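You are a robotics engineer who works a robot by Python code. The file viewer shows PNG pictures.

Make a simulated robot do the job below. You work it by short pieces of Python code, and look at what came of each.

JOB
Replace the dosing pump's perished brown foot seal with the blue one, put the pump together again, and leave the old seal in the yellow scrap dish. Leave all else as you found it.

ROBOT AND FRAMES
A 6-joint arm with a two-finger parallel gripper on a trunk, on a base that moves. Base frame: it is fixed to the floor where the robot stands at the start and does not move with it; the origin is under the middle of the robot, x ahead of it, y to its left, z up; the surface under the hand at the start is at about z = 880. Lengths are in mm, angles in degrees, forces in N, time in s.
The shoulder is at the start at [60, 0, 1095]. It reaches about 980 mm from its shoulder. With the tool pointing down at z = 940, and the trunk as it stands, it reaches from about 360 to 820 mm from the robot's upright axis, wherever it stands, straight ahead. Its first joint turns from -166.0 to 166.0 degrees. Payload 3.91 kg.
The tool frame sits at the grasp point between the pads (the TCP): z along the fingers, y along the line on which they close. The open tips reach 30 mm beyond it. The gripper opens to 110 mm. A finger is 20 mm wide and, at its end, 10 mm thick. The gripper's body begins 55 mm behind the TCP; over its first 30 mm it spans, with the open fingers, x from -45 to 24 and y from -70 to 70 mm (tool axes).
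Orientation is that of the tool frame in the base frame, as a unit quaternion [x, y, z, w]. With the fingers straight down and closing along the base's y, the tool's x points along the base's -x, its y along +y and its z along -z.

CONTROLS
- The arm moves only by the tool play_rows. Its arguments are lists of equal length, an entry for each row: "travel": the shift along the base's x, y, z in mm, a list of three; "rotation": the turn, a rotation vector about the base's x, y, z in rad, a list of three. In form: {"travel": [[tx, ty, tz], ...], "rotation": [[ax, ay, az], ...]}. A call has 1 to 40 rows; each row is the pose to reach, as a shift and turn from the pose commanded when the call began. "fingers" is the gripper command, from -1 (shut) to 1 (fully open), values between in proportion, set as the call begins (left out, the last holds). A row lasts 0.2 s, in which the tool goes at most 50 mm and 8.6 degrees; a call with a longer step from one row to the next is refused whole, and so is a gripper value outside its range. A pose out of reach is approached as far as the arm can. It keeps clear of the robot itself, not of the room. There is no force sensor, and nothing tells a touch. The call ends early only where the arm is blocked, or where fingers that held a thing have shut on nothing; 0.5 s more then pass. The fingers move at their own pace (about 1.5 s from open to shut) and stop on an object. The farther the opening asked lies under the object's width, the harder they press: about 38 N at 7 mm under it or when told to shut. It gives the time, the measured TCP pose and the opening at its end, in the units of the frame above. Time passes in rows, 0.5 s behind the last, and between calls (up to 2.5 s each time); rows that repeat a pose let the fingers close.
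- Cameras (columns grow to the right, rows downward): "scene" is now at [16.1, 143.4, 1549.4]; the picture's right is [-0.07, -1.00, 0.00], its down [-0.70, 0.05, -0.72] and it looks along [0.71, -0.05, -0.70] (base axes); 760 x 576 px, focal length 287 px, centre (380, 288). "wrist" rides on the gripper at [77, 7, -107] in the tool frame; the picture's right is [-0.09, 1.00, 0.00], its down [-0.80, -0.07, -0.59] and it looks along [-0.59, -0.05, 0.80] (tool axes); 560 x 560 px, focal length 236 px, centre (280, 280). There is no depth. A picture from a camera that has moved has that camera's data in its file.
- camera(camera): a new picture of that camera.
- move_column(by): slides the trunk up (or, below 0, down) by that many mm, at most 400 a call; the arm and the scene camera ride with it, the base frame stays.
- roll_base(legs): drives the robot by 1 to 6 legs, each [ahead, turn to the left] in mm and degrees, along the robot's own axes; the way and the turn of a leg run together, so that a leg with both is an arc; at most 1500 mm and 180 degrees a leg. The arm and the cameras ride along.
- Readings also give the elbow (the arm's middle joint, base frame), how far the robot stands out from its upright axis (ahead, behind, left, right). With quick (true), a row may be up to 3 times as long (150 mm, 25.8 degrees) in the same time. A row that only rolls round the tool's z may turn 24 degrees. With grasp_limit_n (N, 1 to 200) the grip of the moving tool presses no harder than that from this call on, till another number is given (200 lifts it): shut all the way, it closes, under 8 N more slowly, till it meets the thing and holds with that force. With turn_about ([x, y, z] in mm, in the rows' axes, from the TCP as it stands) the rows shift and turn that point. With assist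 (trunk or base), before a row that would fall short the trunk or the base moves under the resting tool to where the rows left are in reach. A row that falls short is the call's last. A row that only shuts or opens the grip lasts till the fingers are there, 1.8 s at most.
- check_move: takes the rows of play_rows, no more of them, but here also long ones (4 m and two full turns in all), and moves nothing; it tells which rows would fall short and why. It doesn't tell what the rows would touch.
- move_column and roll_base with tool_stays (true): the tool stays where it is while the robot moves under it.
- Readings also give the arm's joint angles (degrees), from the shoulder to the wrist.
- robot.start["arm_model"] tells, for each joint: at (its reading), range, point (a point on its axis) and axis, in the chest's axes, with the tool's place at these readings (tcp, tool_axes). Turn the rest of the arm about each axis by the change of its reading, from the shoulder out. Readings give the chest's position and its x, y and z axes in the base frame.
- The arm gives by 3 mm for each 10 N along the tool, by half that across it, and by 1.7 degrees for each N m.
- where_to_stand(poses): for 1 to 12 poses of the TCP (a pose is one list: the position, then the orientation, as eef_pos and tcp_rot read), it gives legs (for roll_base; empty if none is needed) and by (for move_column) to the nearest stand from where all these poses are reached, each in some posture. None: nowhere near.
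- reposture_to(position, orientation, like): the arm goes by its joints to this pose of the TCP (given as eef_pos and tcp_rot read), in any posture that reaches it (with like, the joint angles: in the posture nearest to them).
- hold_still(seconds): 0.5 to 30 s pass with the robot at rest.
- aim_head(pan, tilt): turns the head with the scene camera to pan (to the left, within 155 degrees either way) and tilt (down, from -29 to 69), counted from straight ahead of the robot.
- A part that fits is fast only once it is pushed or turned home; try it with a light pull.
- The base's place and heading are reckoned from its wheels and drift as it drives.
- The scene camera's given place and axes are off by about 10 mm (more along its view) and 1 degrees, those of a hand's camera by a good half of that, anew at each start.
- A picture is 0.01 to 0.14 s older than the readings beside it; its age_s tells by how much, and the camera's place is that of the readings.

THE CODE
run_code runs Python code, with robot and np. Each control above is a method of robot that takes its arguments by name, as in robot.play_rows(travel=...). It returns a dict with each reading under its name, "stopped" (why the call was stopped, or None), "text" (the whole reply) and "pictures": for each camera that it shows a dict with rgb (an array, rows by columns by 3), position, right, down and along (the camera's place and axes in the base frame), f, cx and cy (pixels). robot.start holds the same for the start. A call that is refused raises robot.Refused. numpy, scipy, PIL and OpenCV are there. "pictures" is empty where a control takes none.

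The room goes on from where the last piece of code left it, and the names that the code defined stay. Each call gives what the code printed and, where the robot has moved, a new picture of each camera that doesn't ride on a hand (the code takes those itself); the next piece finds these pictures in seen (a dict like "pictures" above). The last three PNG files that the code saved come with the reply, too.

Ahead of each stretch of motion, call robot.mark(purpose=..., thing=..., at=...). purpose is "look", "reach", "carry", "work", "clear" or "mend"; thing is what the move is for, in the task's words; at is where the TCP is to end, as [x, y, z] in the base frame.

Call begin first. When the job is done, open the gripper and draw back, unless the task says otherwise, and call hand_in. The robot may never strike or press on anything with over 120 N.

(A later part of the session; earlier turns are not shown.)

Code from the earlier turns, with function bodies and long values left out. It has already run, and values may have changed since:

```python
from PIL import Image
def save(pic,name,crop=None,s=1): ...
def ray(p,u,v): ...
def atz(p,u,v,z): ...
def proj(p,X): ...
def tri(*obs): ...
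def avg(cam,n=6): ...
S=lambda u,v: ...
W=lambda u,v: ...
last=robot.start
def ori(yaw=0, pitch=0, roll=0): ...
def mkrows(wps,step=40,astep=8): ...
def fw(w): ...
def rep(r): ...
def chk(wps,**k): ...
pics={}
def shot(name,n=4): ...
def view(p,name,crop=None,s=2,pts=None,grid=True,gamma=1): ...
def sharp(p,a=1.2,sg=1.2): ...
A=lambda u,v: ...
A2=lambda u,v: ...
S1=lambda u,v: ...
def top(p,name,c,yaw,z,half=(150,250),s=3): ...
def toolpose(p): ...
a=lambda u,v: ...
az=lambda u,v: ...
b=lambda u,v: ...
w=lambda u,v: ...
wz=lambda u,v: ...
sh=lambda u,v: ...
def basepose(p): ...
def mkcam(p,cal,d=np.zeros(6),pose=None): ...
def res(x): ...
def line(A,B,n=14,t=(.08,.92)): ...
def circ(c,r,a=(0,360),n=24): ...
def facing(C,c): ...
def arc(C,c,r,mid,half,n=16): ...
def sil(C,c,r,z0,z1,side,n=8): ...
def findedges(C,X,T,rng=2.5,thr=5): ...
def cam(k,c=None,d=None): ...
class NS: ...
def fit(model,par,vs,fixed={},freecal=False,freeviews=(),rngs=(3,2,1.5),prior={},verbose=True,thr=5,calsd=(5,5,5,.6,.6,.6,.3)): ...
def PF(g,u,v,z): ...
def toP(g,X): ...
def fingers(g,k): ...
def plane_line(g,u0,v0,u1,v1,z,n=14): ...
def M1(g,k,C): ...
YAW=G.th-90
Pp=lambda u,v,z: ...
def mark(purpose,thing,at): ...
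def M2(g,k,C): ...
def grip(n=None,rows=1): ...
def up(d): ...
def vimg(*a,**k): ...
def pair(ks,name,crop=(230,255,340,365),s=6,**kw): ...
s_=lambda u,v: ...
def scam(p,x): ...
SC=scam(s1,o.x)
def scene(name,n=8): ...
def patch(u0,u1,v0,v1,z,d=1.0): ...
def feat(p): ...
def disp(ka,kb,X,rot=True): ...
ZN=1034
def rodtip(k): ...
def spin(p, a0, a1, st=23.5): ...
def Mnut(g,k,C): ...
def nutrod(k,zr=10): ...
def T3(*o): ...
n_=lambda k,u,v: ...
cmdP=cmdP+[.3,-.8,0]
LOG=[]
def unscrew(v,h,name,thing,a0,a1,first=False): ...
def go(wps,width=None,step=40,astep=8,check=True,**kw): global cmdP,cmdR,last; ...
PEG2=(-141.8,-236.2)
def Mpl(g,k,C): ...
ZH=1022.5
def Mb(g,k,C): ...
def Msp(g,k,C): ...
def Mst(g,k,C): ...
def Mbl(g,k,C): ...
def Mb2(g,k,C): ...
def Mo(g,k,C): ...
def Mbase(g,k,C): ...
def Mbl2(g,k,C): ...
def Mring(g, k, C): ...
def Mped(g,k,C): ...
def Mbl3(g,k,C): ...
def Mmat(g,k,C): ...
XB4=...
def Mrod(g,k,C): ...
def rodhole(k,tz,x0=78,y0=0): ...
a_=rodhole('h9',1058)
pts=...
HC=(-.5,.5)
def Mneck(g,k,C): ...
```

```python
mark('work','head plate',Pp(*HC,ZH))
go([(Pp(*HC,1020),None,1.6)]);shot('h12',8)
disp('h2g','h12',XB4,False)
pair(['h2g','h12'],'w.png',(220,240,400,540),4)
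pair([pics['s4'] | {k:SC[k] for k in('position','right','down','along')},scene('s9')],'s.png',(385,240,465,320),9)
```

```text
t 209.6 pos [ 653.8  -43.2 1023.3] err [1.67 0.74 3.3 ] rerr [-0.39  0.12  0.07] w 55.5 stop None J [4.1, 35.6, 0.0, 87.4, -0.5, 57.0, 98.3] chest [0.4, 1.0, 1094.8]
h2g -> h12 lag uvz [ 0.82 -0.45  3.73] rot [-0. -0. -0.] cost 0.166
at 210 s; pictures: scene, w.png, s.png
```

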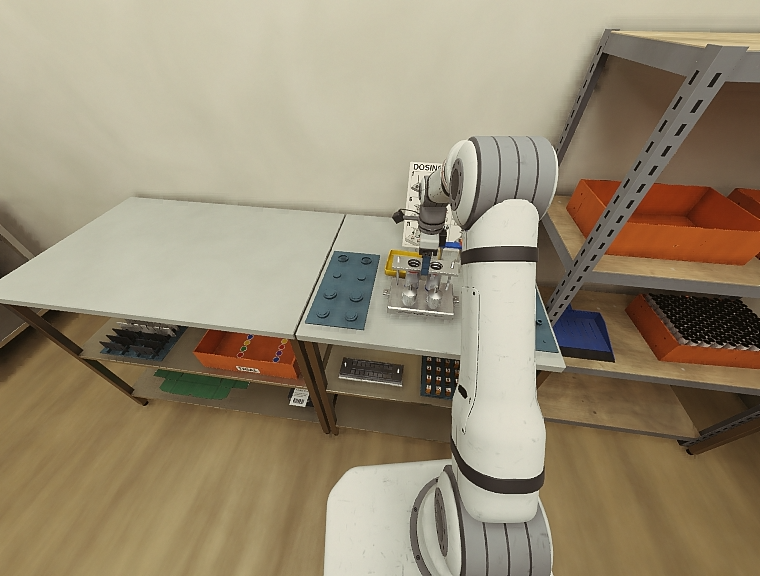

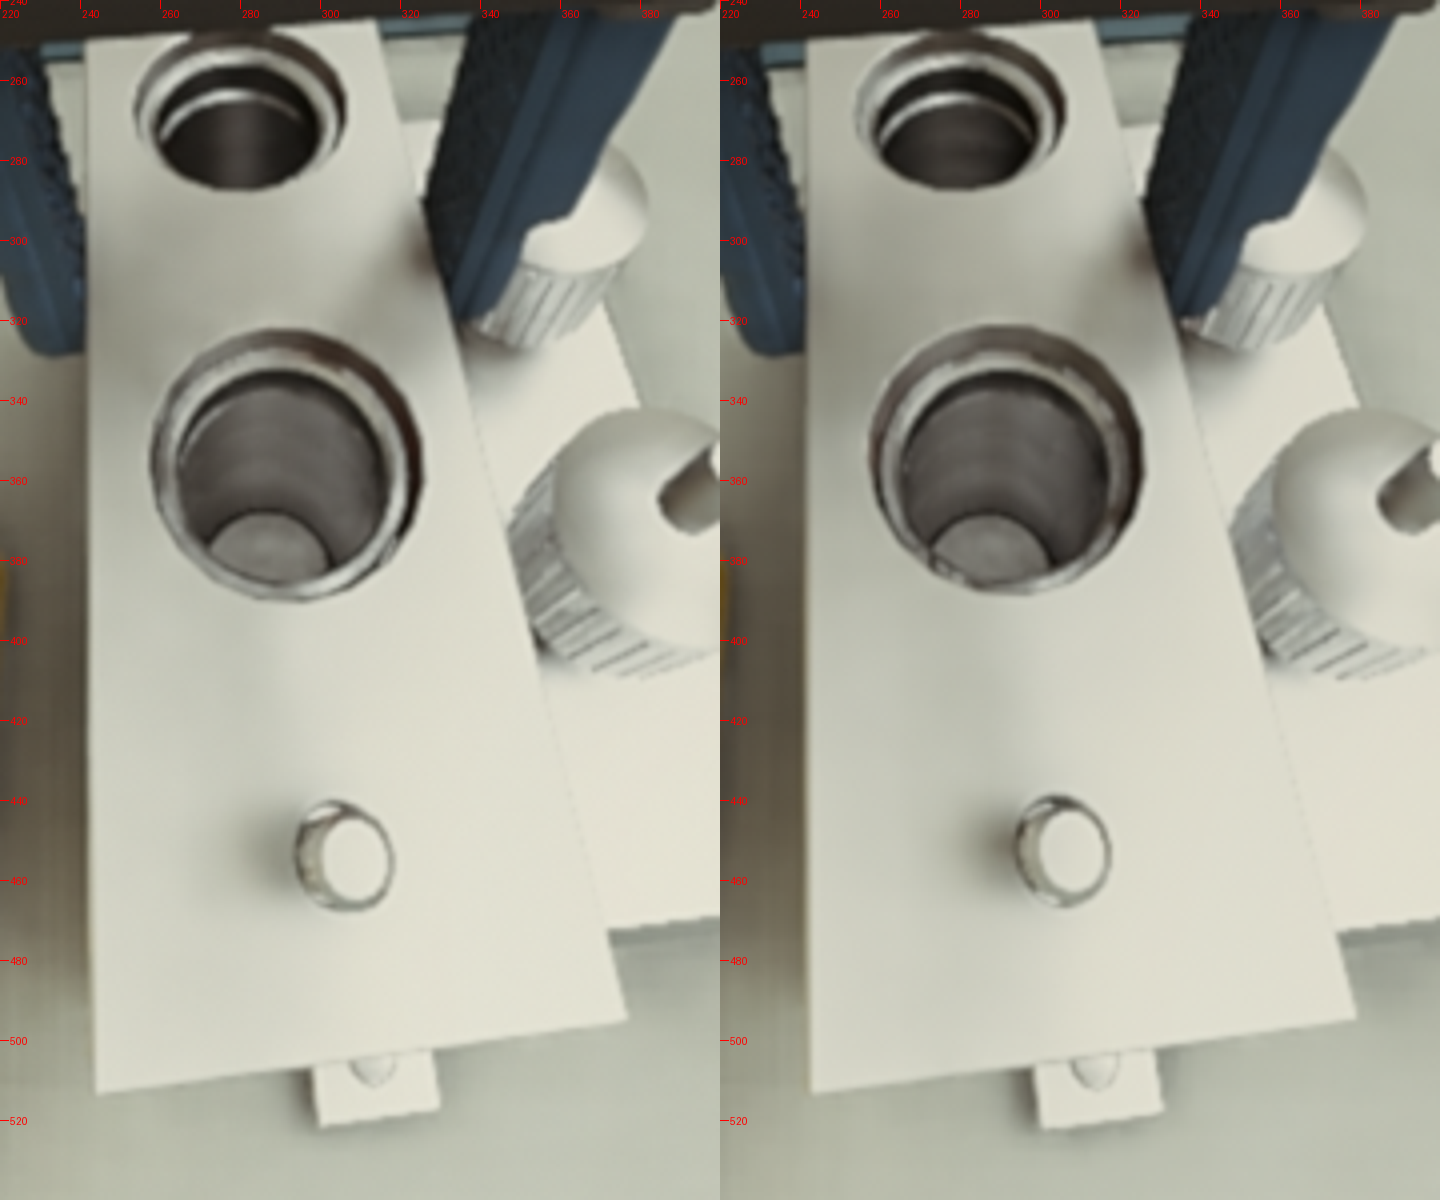

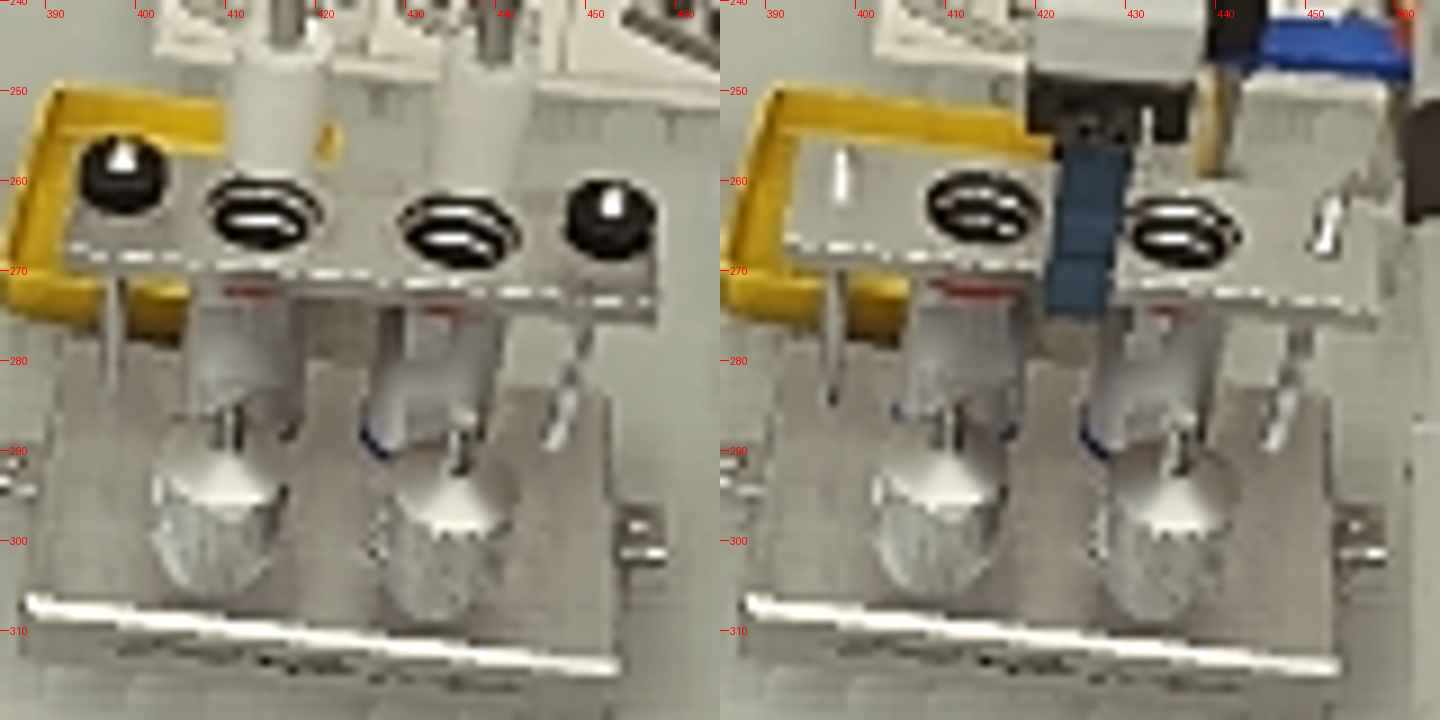

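```python
mark('clear','head plate',Pp(0,0,1058))
go([(Pp(-.3,.3,1022.5),)],width=76);shot('h13',8)
go([(Pp(0,0,1058),None,16)]);shot('h14',8)
XPl=patch(-32,32,-55,100,1001.4);XPl=XPl[(np.linalg.norm((XPl-Pp(0,32,0))[:,:2],axis=1)>17)&(np.linalg.norm((XPl-Pp(0,-32,0))[:,:2],axis=1)>17)&(np.linalg.norm((XPl-Pp(0,78,0))[:,:2],axis=1)>9)]
disp('h2','h13',XB4,False);disp('h2','h13',XPl,False)
pair(['h2','h13'],'w.png',(220,240,400,540),4)
pair([pics['s4'] | {k:SC[k] for k in('position','right','down','along')},scene('s10')],'s.png',(385,240,465,320),9)
```

```text
t 210.4 pos [ 651.5  -44.5 1021.9] err [-0.78 -0.32 -0.6 ] rerr [ 0.16 -0.02  0.07] w 76.6 stop None J [4.3, 35.7, 0.0, 87.5, 0.0, 56.9, 97.9] chest [0.8, 0.9, 1094.7]
t 211.5 pos [ 651.6  -44.1 1057.5] err [-0.91  0.43 -0.5 ] rerr [ 0.23 -0.11  0.07] w 76.6 stop None J [4.3, 33.4, 0.0, 85.5, 0.1, 61.1, 97.8] chest [0.9, 0.9, 1094.7]
h2 -> h13 lag uvz [ 0.64  0.14 -0.89] rot [-0. -0. -0.] cost 0.098
h2 -> h13 lag uvz [ 1.11 -0.42 -1.06] rot [ 0. -0. -0.] cost 0.327
at 211 s; pictures: scene, w.png, s.png
```

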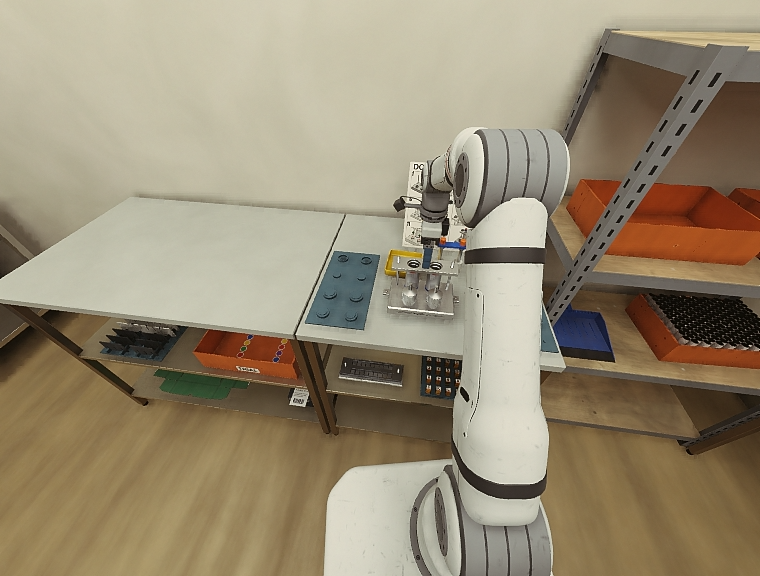

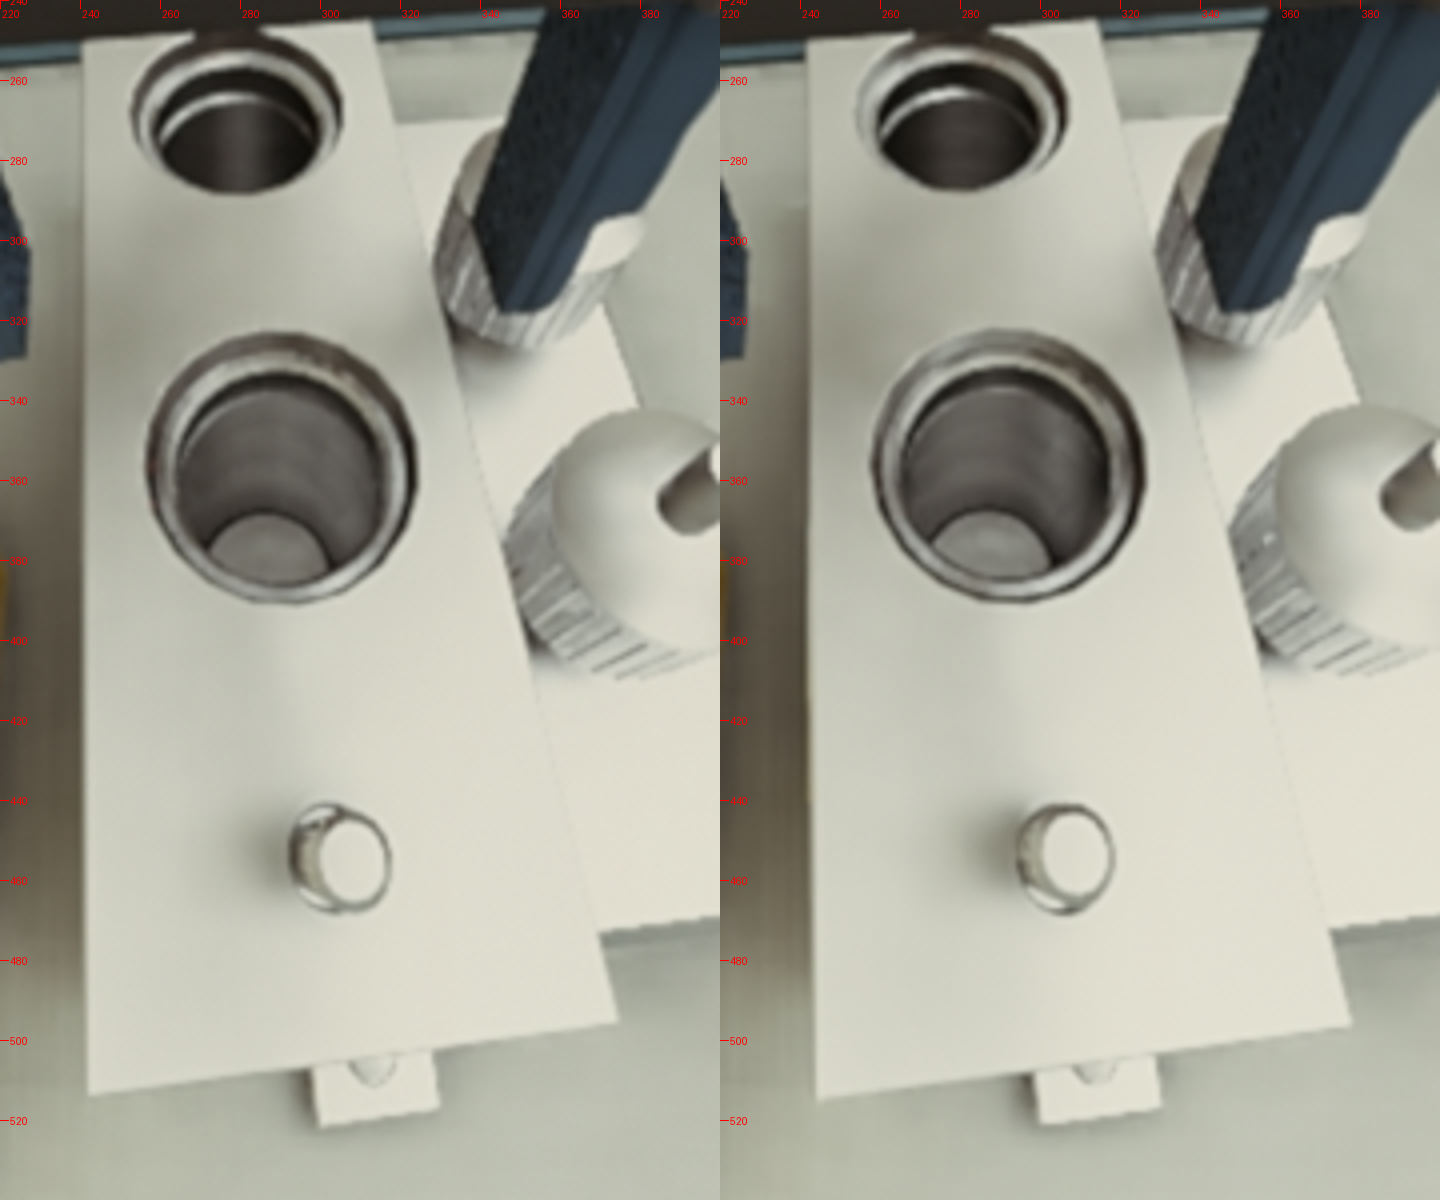

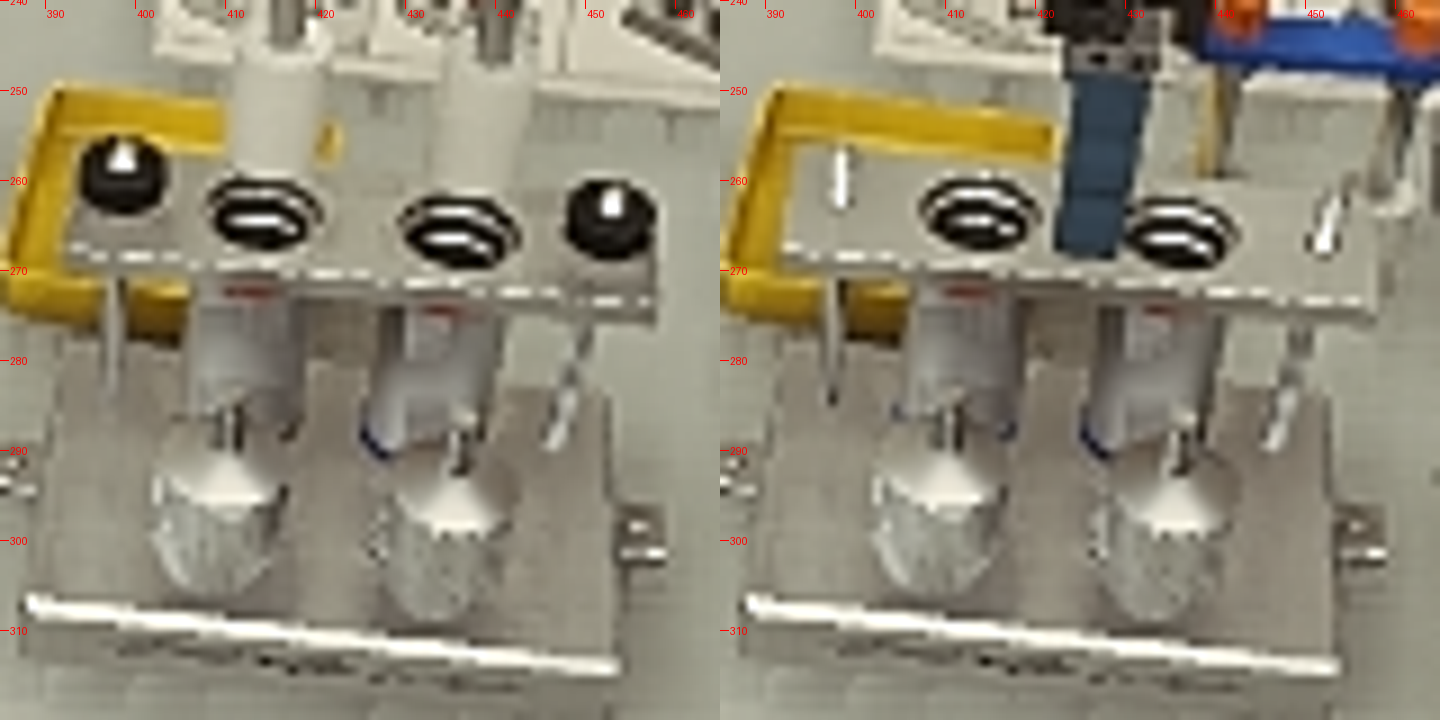

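```python
mark('reach','left black nut',Pp(*PEG2,917))
go([(Pp(-8,-10,1072),ori(YAW+5),20),(Pp(-65,-95,1075),ori(YAW+45),40),(Pp(-125,-200,1020),ori(YAW+103),40),(Pp(*PEG2,950),ori(YAW+135),25),(Pp(*PEG2,917),None,11)],astep=8.4,width=40)
shot('p3')
def Mn(g,k,C):
    return [circ([g.x,g.y,g.z],13.85,(125,235),30),circ([g.x,g.y,g.z+11],13.85,(-55,55),20)]
def nutpos(k,z=17.3):
    F=fit(Mn,dict(x=0,y=0),[k+'@t'],fixed=dict(z=z),rngs=(3,1.5,1.2),verbose=False,thr=2);print(k,{a:round(float(b),2) for a,b in F.par.items()});return F
for k in('p2','p2o','p3'):nutpos(k)
pair(['p2o','p3'],'w.png',(240,260,330,350),7,gamma=.6)
```

```text
t 215.8 pos [ 464.3 -245.5  915.5] err [ 0.47 -0.22 -1.5 ] rerr [-0.03  0.11  0.24] w 40.6 stop None J [31.2, 32.0, 0.0, 115.7, -0.4, 32.4, -63.9] chest [0.6, 0.9, 1094.7]
p2 {'x': -0.16, 'y': 0.02}
p2o {'x': -0.81, 'y': 0.39}
p3 {'x': 0.18, 'y': -0.14}
at 216 s; pictures: scene, w.png
```

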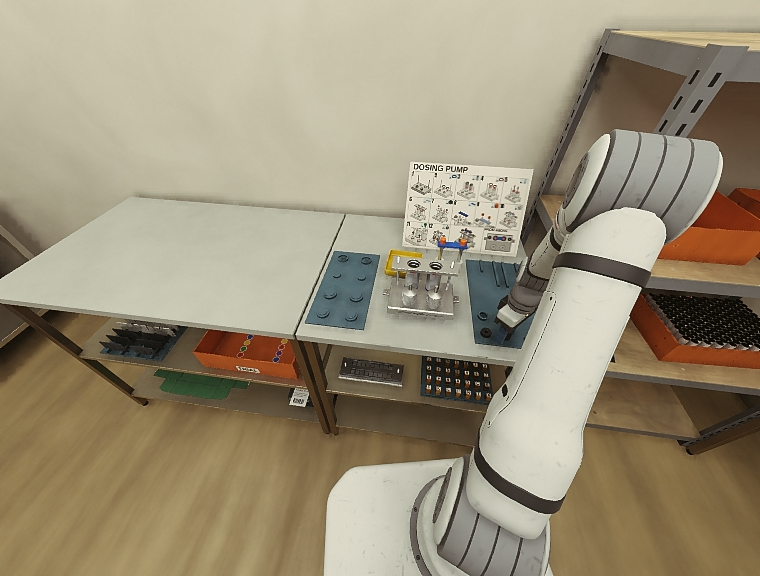

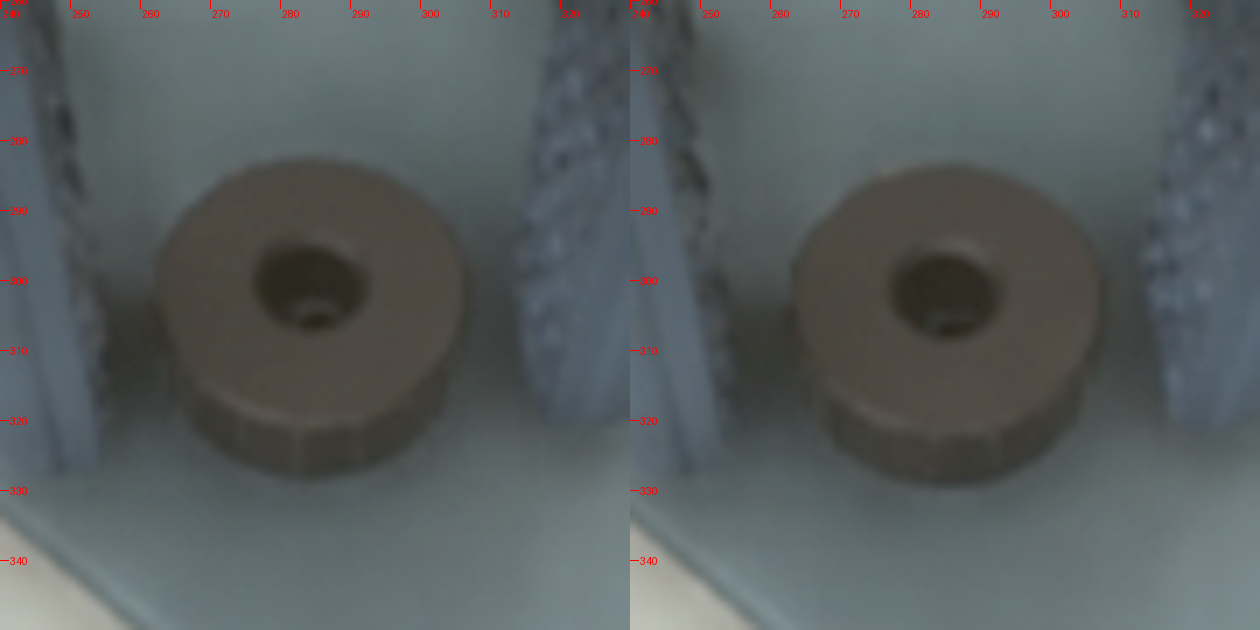

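```python
mark('carry','left black nut',Pp(0,78,ZN+5))
grip();assert 24<last['width']<28.5
go([(up(12),None,6),(Pp(*PEG2,960),None,16),(Pp(-132,-215,1010),ori(YAW+157),30),(Pp(-100,-130,1062),ori(YAW+197),35),(Pp(-30,30,1098),ori(YAW+247),35),(Pp(0,78,1093),ori(YAW+270),25)],astep=8.4)
shot('m1',8);nutpos('m1')
def Mloc(g,k,C):
    l=lambda *a:plane_line(g,*a);s=g.side
    return [circ(PF(g,0,s*78,g.zr),3.9,n=16)]
C=cam('m1@t');view(sharp(C),'w.png',(245,270,325,370),11,pts=np.r_[circ([0,0,70],3.5,n=16)[0],circ([0,0,91.6],5,n=16)[0]],gamma=1.3)
```

```text
t 216.6 pos [ 464.4 -245.5  915.5] err [ 0.57 -0.22 -1.5 ] rerr [-0.03  0.11  0.24] w 26.6 stop None J [31.2, 32.0, 0.0, 115.7, -0.4, 32.3, -63.8] chest [0.6, 0.9, 1094.7]
t 221.4 pos [ 668.4   32.2 1092. ] err [-0.65  0.51 -1.  ] rerr [ 0.11 -0.01  0.07] w 26.6 stop None J [-3.0, 33.8, 0.0, 79.0, 0.1, 67.2, -164.9] chest [0.5, 1.0, 1094.7]
m1 {'x': -0.02, 'y': -0.17}
at 221 s; pictures: scene, w.png
```

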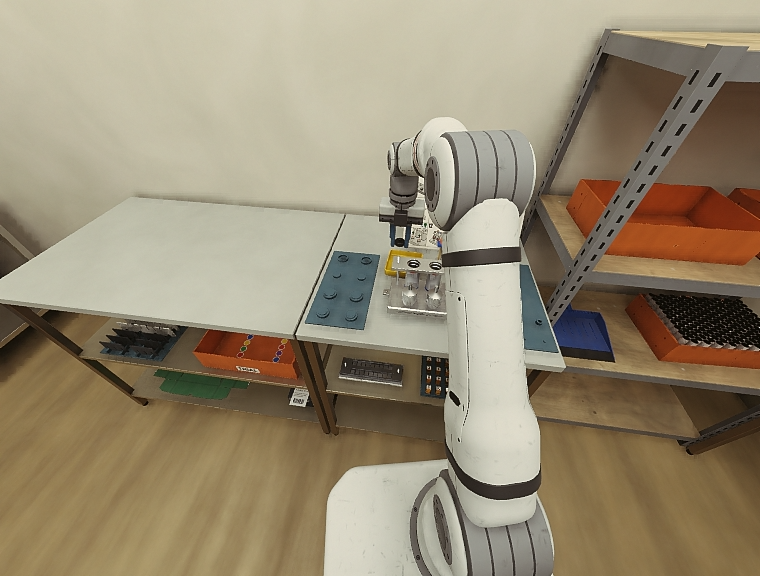

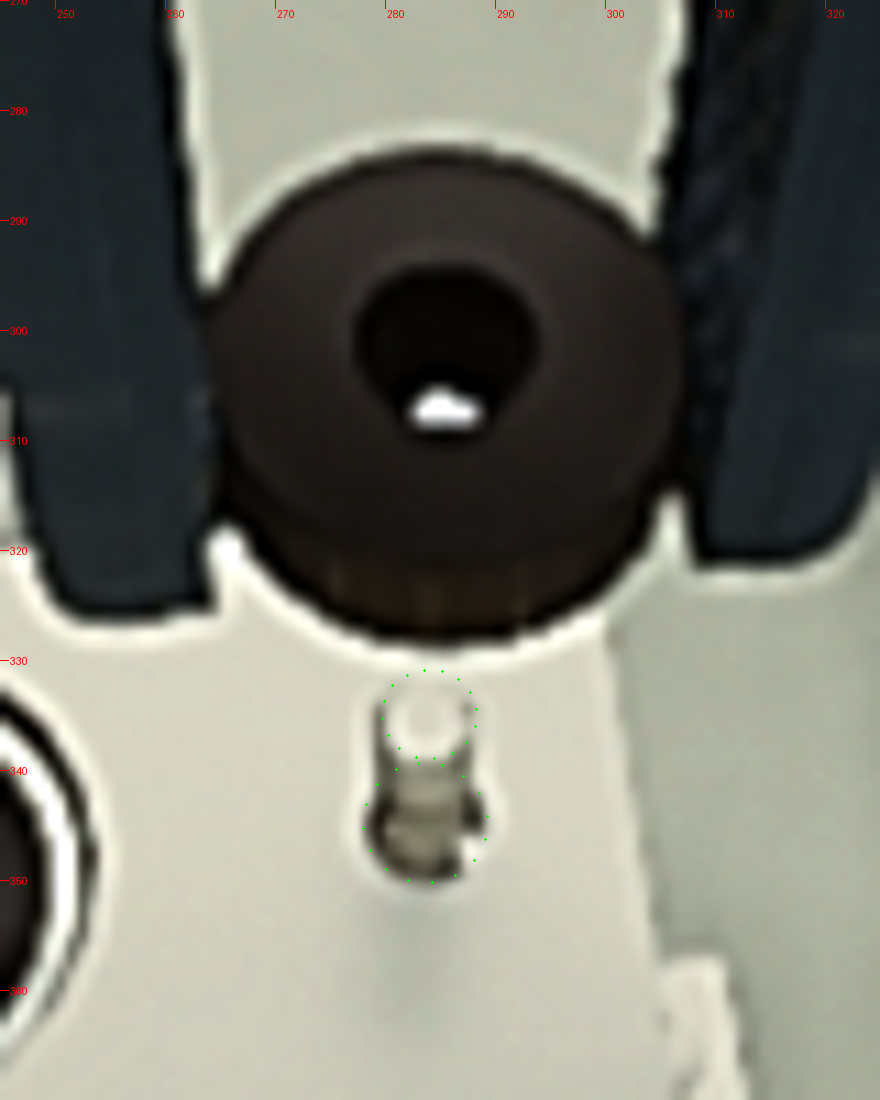

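```python
VL=77.7
go([(Pp(0,VL,1060),None,12),(Pp(0,VL,1050),None,2.5)])
assert last['eef_pos'][2]<1052.8
go([(Pp(0,VL,1037),None,2.6)]);shot('m2');nutrod('m2',16)
pair(['n2u3','m2'],'w.png',(250,270,320,340),10,gamma=.6)
```

```text
t 223.3 pos [ 668.7   30.4 1049. ] err [-0.29 -1.   -1.  ] rerr [ 0.13  0.1  -0.04] w 26.6 stop None J [-2.9, 36.1, 0.0, 82.2, 0.2, 61.8, -165.0] chest [0.6, 1.1, 1094.7]
t 224.5 pos [ 668.    32.7 1037. ] err [-0.99  1.3   0.  ] rerr [ 0.11 -0.01 -0.04] w 26.7 stop None J [-2.9, 36.7, 0.0, 83.1, 0.1, 60.2, -164.9] chest [0.4, 1.2, 1094.7]
m2 nut z 17.5 rod z 15.79 stick-out 1.72 y -0.13
at 224 s; pictures: scene, w.png
```

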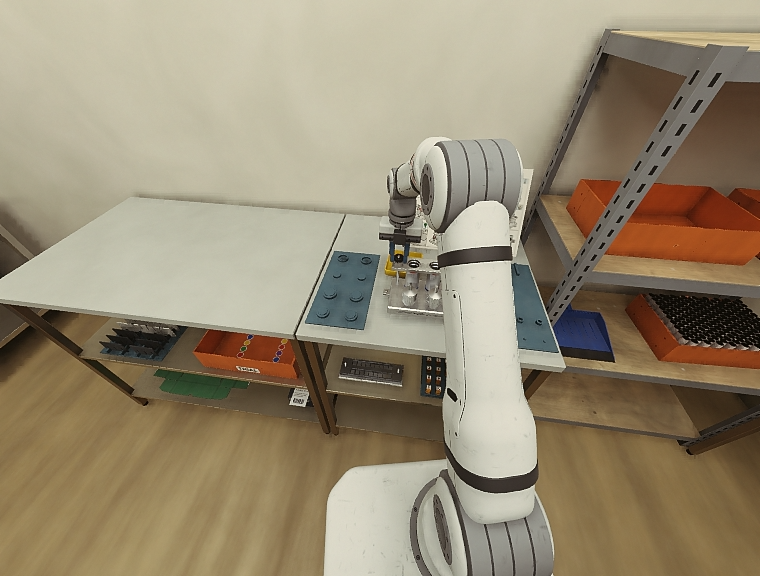

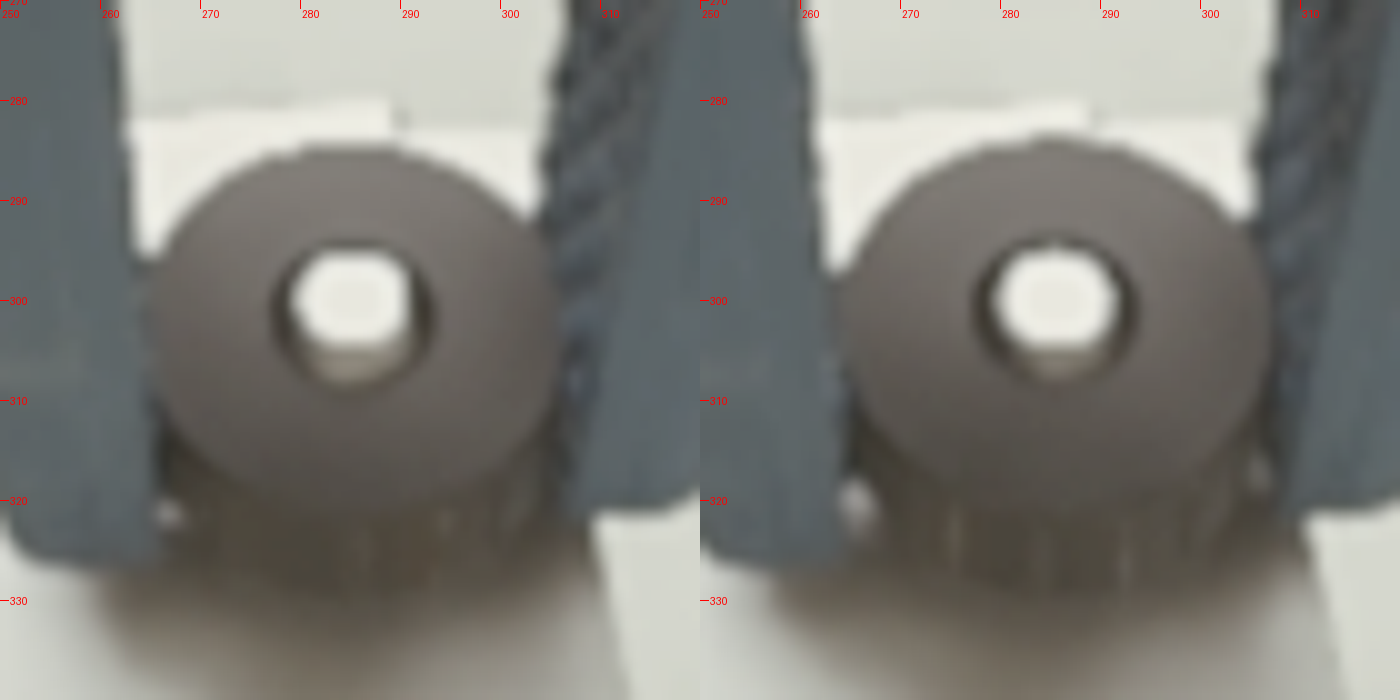

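```python
mark('work','left black nut',Pp(0,78,ZN+3.5))
spin(Pp(0,VL,ZN+2),270,-61);shot('m3');nutrod('m3',14.7)
pair(['m2','m3'],'w.png',(250,270,320,340),10,gamma=.6)
```

```text
t 227.8 pos [ 668.2   31.9 1036.1] err [-0.79  0.5   0.1 ] rerr [-0.02  0.11  0.04] w 26.6 stop None J [-2.9, 36.9, 0.0, 83.0, 0.1, 60.2, 166.1] chest [-0.7, -0.4, 1094.4]
m3 nut z 17.45 rod z 14.81 stick-out 2.64 y -0.17
at 228 s; pictures: scene, w.png
```

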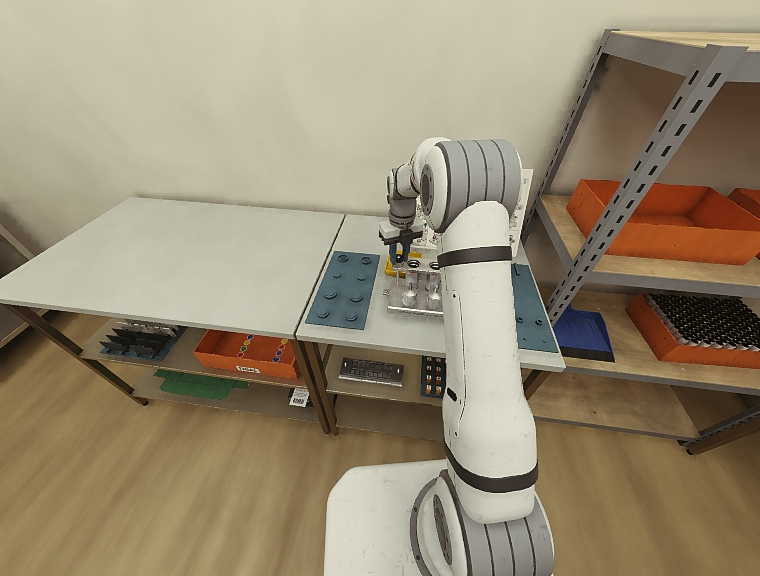

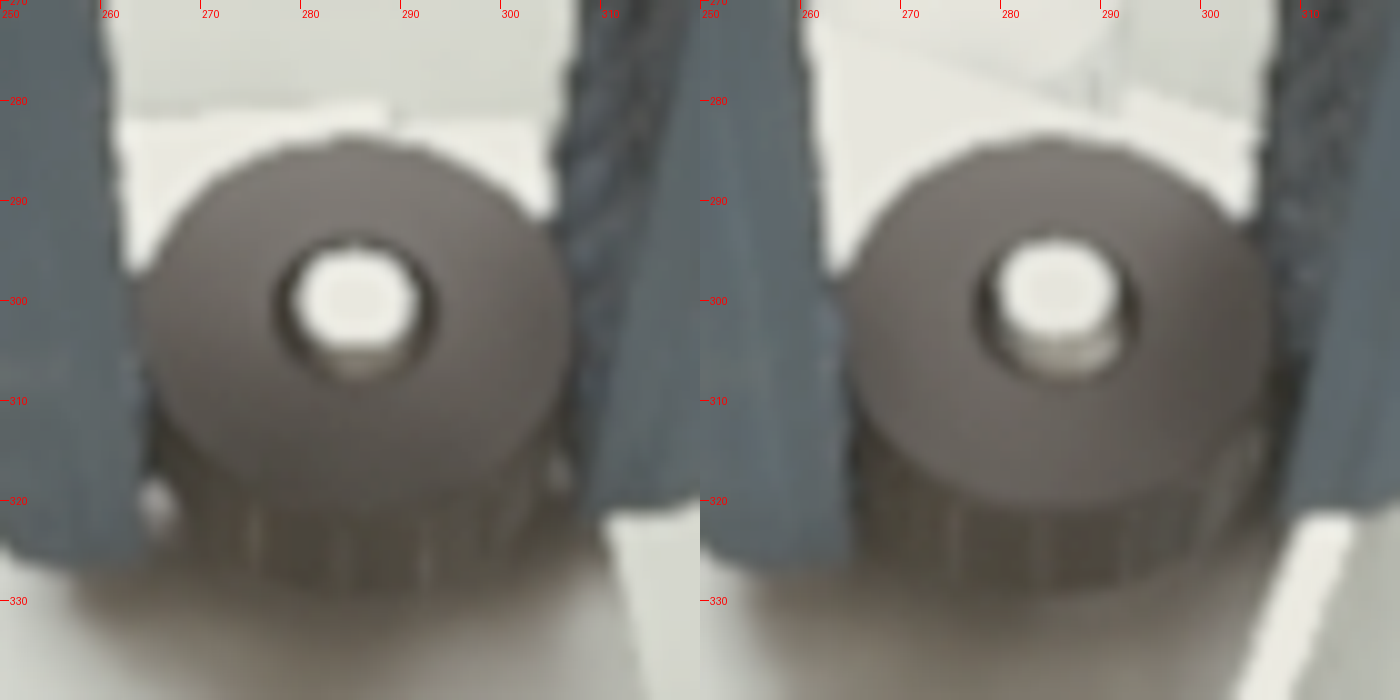

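```python
def screw(v,h,name,thing,a0,a1,aend=None):
    # a0: clockwise end, a1: anticlockwise end; h: height of the nut above its seat
    mark('work',thing,Pp(0,v,ZN+max(0,h-1.15)))
    go([(cmdP,)],width=38);spin(Pp(0,v,ZN+h+.5),a0,a1);grip()
    assert 24<last['width']<28.5
    shot(name+'a');nutrod(name+'a',11+h)
    e=a0 if aend is None else aend
    spin(Pp(0,v,ZN+h-(a1-e)/360*1.25-.3),a1,e);shot(name);nutrod(name,11+h-(a1-e)/360*1.25)
    return LOG[-1][5]
for i in range(1,4):
    lag=screw(VL,5-1.15*i,f'm4{i}','left black nut',-61,270)
    if lag>.8:break
pair([f'm4{i}a',f'm4{i}'],'w.png',(250,270,320,340),10,gamma=.6)
```

```text
t 228.6 pos [ 669.3   31.9 1037.1] err [0.31 0.5  1.1 ] rerr [ 0.08  0.24 -0.07] w 37.6 stop None J [-2.9, 36.9, 0.0, 82.9, 0.1, 60.3, 166.2] chest [-0.3, -0.5, 1094.4]
t 232.2 pos [ 671.    30.6 1038.6] err [ 2.01 -0.8   0.25] rerr [ 0.11 -0.01  0.07] w 37.6 stop None J [-2.9, 36.7, 0.0, 82.8, 0.1, 60.5, -164.9] chest [0.8, 0.5, 1094.7]
t 232.9 pos [ 668.7   32.8 1038.2] err [-0.29  1.4  -0.15] rerr [ 0.11 -0.01  0.19] w 26.5 stop None J [-3.0, 36.7, 0.0, 82.9, 0.1, 60.4, -165.0] chest [0.7, 0.6, 1094.7]
m41a nut z 18.66 rod z 15.77 stick-out 2.89 y -0.01
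t 236.3 pos [ 668.4   31.  1036.6] err [-0.59 -0.4   0.2 ] rerr [ 0.02 -0.11  0.16] w 26.2 stop None J [-2.9, 36.7, 0.0, 83.1, 0.0, 60.1, 166.0] chest [0.6, 0.6, 1094.7]
m41 nut z 18.62 rod z 14.7 stick-out 3.92 y -0.03
t 237.1 pos [ 669.4   30.5 1035.8] err [ 0.41 -0.9  -0.6 ] rerr [ 0.02 -0.11  0.16] w 38.4 stop None J [-2.9, 36.8, 0.0, 83.0, 0.0, 60.1, 166.0] chest [0.8, 0.5, 1094.7]
t 240.7 pos [ 668.7   31.4 1036.1] err [-0.29  0.   -1.1 ] rerr [ 0.1  -0.13  0.07] w 38.4 stop None J [-2.9, 36.7, 0.0, 83.1, 0.2, 60.1, -165.0] chest [0.8, 0.6, 1094.7]
t 241.4 pos [ 670.    31.9 1037.5] err [1.01 0.5  0.3 ] rerr [ 0.1  -0.13  0.19] w 25.4 stop None J [-2.9, 36.7, 0.0, 82.9, 0.2, 60.2, -165.1] chest [0.7, 0.7, 1094.7]
m42a nut z 18.29 rod z 14.11 stick-out 4.18 y 0.07
t 244.8 pos [ 670.1   31.4 1038. ] err [1.11 0.   2.75] rerr [ 0.26 -0.19 -0.07] w 25.2 stop None J [-2.9, 36.8, 0.0, 83.0, 0.3, 60.1, 166.0] chest [0.9, 0.8, 1094.7]
m42 nut z 18.16 rod z 12.99 stick-out 5.17 y 0.05
t 245.6 pos [ 669.3   30.7 1034.8] err [ 0.31 -0.7  -0.45] rerr [ 0.24 -0.08  0.04] w 37.9 stop None J [-2.8, 36.9, 0.0, 83.1, 0.3, 60.0, 165.9] chest [0.7, 0.5, 1094.7]
t 249.1 pos [ 669.4   31.7 1036.5] err [0.41 0.3  0.45] rerr [-0.   -0.    0.43] w 37.9 stop None J [-3.0, 36.8, 0.0, 82.9, 0.0, 60.2, -165.3] chest [0.7, 0.5, 1094.7]
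t 249.6 pos [ 669.6   31.9 1036.2] err [0.61 0.5  0.15] rerr [-0.01 -0.11 -0.04] w 26.7 stop None J [-3.0, 36.9, 0.0, 82.9, 0.0, 60.2, -164.8] chest [0.7, 0.6, 1094.7]
m43a nut z 17.92 rod z 12.7 stick-out 5.22 y 0.1
t 253.3 pos [ 670.2   31.5 1035.6] err [1.21 0.1  1.5 ] rerr [-0.1  -0.13 -0.07] w 26.8 stop None J [-3.0, 36.8, 0.0, 83.2, 0.0, 59.8, 166.4] chest [1.0, 0.8, 1094.7]
m43 nut z 17.91 rod z 11.66 stick-out 6.24 y 0.1
at 253 s; pictures: scene, w.png
```

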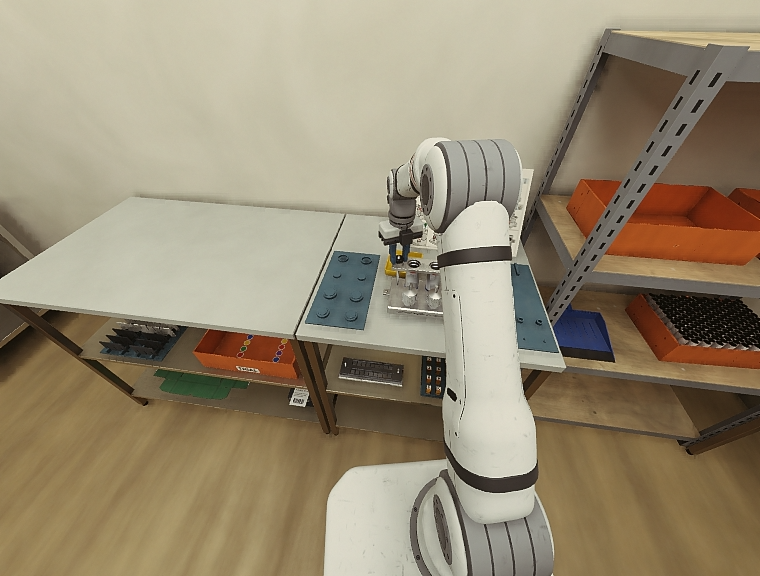

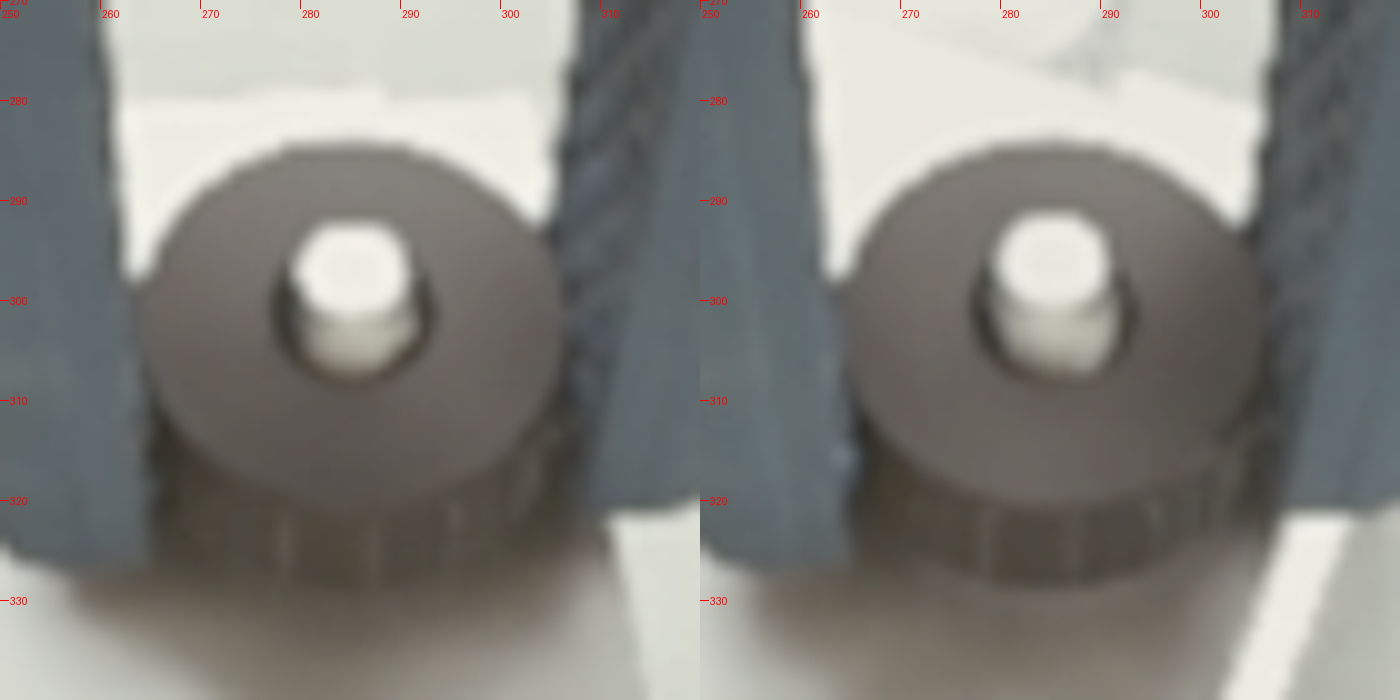

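```python
lag=screw(VL,.2,'m5','left black nut',-61,220,aend=125)
a=125;hist=[]
while lag<.9 and a>-10:
    a-=15
    go([(cmdP,ori(YAW+a))],astep=7.6);lag=LOG[-1][5];shot(f'm5_{a}');nutrod(f'm5_{a}',11);hist.append(a)
    if a<=50:break
pair([sharp(cam(k)) for k in ['m5']+[f'm5_{x}' for x in hist]][-4:],'w.png',(260,278,310,335),7,gamma=.6)
```

```text
t 254.1 pos [ 668.1   30.9 1033.8] err [-0.89 -0.5  -0.3 ] rerr [-0.1  -0.13  0.16] w 37.6 stop None J [-2.9, 36.9, 0.0, 83.3, 0.0, 59.7, 166.0] chest [0.7, 0.5, 1094.7]
t 257.2 pos [ 669.1   31.  1035.4] err [ 0.11 -0.4   0.7 ] rerr [-0.08 -0.35  0.08] w 37.6 stop None J [-3.0, 36.7, 0.0, 83.4, -0.1, 59.5, -114.9] chest [0.6, 0.5, 1094.7]
t 257.9 pos [ 669.4   31.1 1035.3] err [ 0.41 -0.3   0.6 ] rerr [-0.08 -0.35  0.08] w 26.4 stop None J [-3.0, 36.7, 0.0, 83.4, -0.1, 59.4, -114.9] chest [0.7, 0.6, 1094.7]
m5a nut z 17.21 rod z 11.29 stick-out 5.92 y -0.14
t 259.4 pos [ 669.3   31.4 1034.9] err [0.31 0.   1.33] rerr [-0.49  0.13 -0.16] w 26.4 stop None J [-3.1, 37.1, 0.0, 82.9, -0.5, 60.2, -19.3] chest [0.5, 0.5, 1094.7]
m5 nut z 17.47 rod z 10.8 stick-out 6.68 y 0.12
t 260.1 pos [ 669.3   31.4 1034.9] err [0.31 0.   1.33] rerr [-0.37  0.32 -0.07] w 26.4 stop None J [-3.1, 37.1, 0.0, 82.8, -0.4, 60.4, -4.4] chest [0.6, 0.8, 1094.7]
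m5_110 nut z 17.45 rod z 10.73 stick-out 6.72 y 0.15
t 260.9 pos [ 669.3   31.  1033.1] err [ 0.31 -0.4  -0.47] rerr [-0.21  0.36  0.14] w 26.4 stop None J [-3.0, 37.2, 0.0, 82.7, -0.3, 60.5, 10.3] chest [0.5, 0.8, 1094.7]
m5_95 nut z 17.47 rod z 10.63 stick-out 6.84 y 0.16
t 261.6 pos [ 669.4   31.1 1033.1] err [ 0.41 -0.3  -0.47] rerr [-0.27  0.4  -0.24] w 26.4 stop None J [-3.0, 37.2, 0.0, 82.6, -0.2, 60.5, 25.5] chest [0.5, 0.8, 1094.7]
m5_80 nut z 17.51 rod z 10.62 stick-out 6.89 y 0.21
t 262.3 pos [ 669.4   31.1 1033. ] err [ 0.41 -0.3  -0.57] rerr [ 0.    0.36 -0.09] w 26.4 stop None J [-3.0, 37.2, 0.0, 82.6, 0.0, 60.6, 40.4] chest [0.5, 0.8, 1094.7]
m5_65 nut z 17.53 rod z 10.63 stick-out 6.9 y 0.22
t 263.0 pos [ 669.5   31.1 1033. ] err [ 0.51 -0.3  -0.57] rerr [0.05 0.36 0.14] w 26.4 stop None J [-2.9, 37.2, 0.0, 82.6, 0.1, 60.6, 55.0] chest [0.5, 0.8, 1094.7]
m5_50 nut z 17.53 rod z 10.64 stick-out 6.89 y 0.22
at 263 s; pictures: scene, w.png
```

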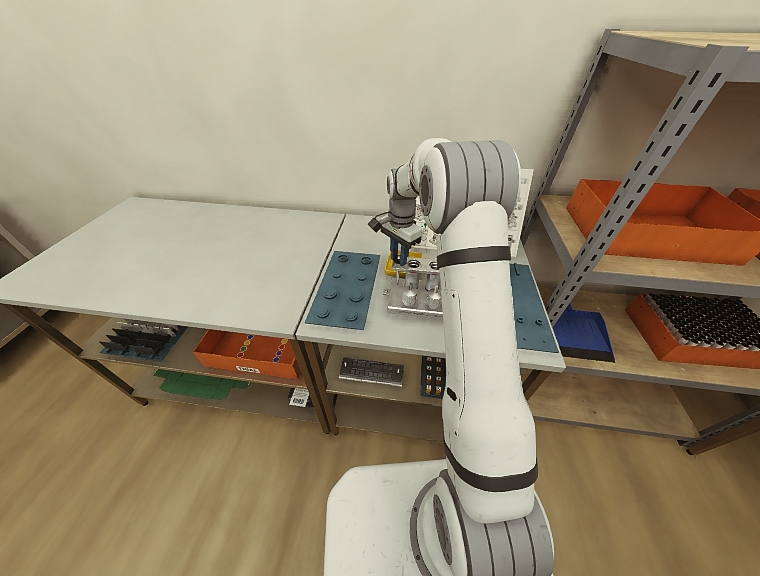

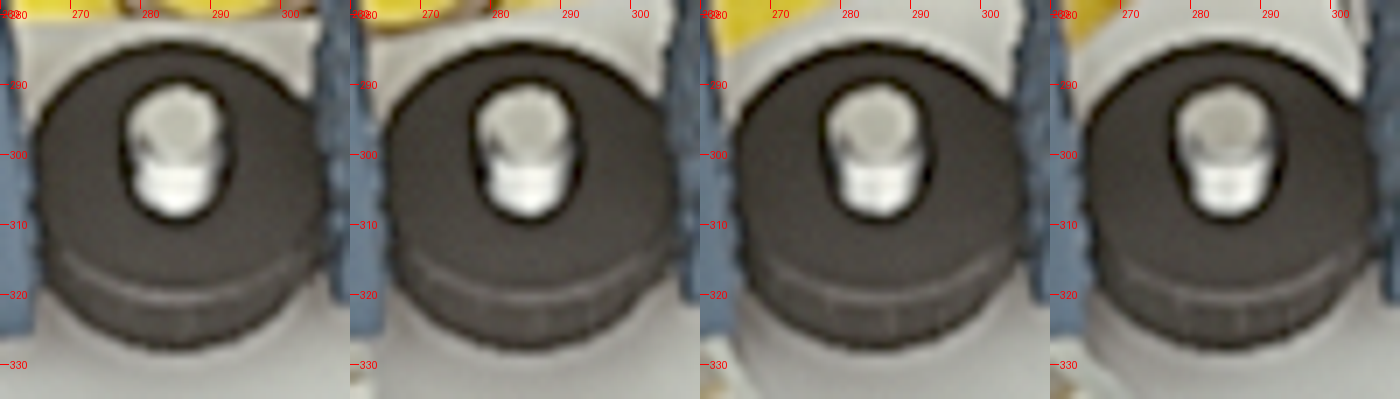

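```python
while lag<.7 and a>-10:
    a-=15
    go([(cmdP,ori(YAW+a))],astep=7.6);lag=LOG[-1][5];shot(f'm5_{a}',8);nutrod(f'm5_{a}',11);hist.append(a)
    if abs(last['width']-26.4)>.35:break
pair([sharp(cam(k)) for k in ['m5']+[f'm5_{x}' for x in hist]][-4:],'w.png',(260,278,310,335),7,gamma=.6)
```

```text
t 263.7 pos [ 669.5   31.1 1032.9] err [ 0.51 -0.3  -0.67] rerr [ 0.09  0.35 -0.07] w 26.4 stop None J [-2.9, 37.2, 0.0, 82.6, 0.2, 60.5, 70.0] chest [0.5, 0.8, 1094.7]
m5_35 nut z 17.53 rod z 10.61 stick-out 6.92 y 0.24
t 264.4 pos [ 669.6   31.1 1032.9] err [ 0.61 -0.3  -0.67] rerr [ 0.23  0.26 -0.05] w 26.4 stop None J [-2.9, 37.1, 0.0, 82.8, 0.3, 60.4, 85.0] chest [1.0, 0.8, 1094.7]
m5_20 nut z 17.55 rod z 10.62 stick-out 6.94 y 0.25
t 265.1 pos [ 669.6   31.1 1032.8] err [ 0.61 -0.3  -0.77] rerr [ 0.34  0.3  -0.05] w 26.4 stop None J [-2.9, 37.1, 0.0, 82.9, 0.4, 60.2, 99.9] chest [1.0, 0.7, 1094.7]
m5_5 nut z 17.63 rod z 10.51 stick-out 7.12 y 0.16
t 265.8 pos [ 669.6   31.  1032.8] err [ 0.61 -0.4  -0.77] rerr [ 0.38  0.26 -0.02] w 26.4 stop None J [-2.8, 37.0, 0.0, 83.0, 0.5, 60.1, 114.9] chest [1.0, 0.7, 1094.7]
m5_-10 nut z 17.62 rod z 10.47 stick-out 7.15 y 0.08
at 266 s; pictures: scene, w.png
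```

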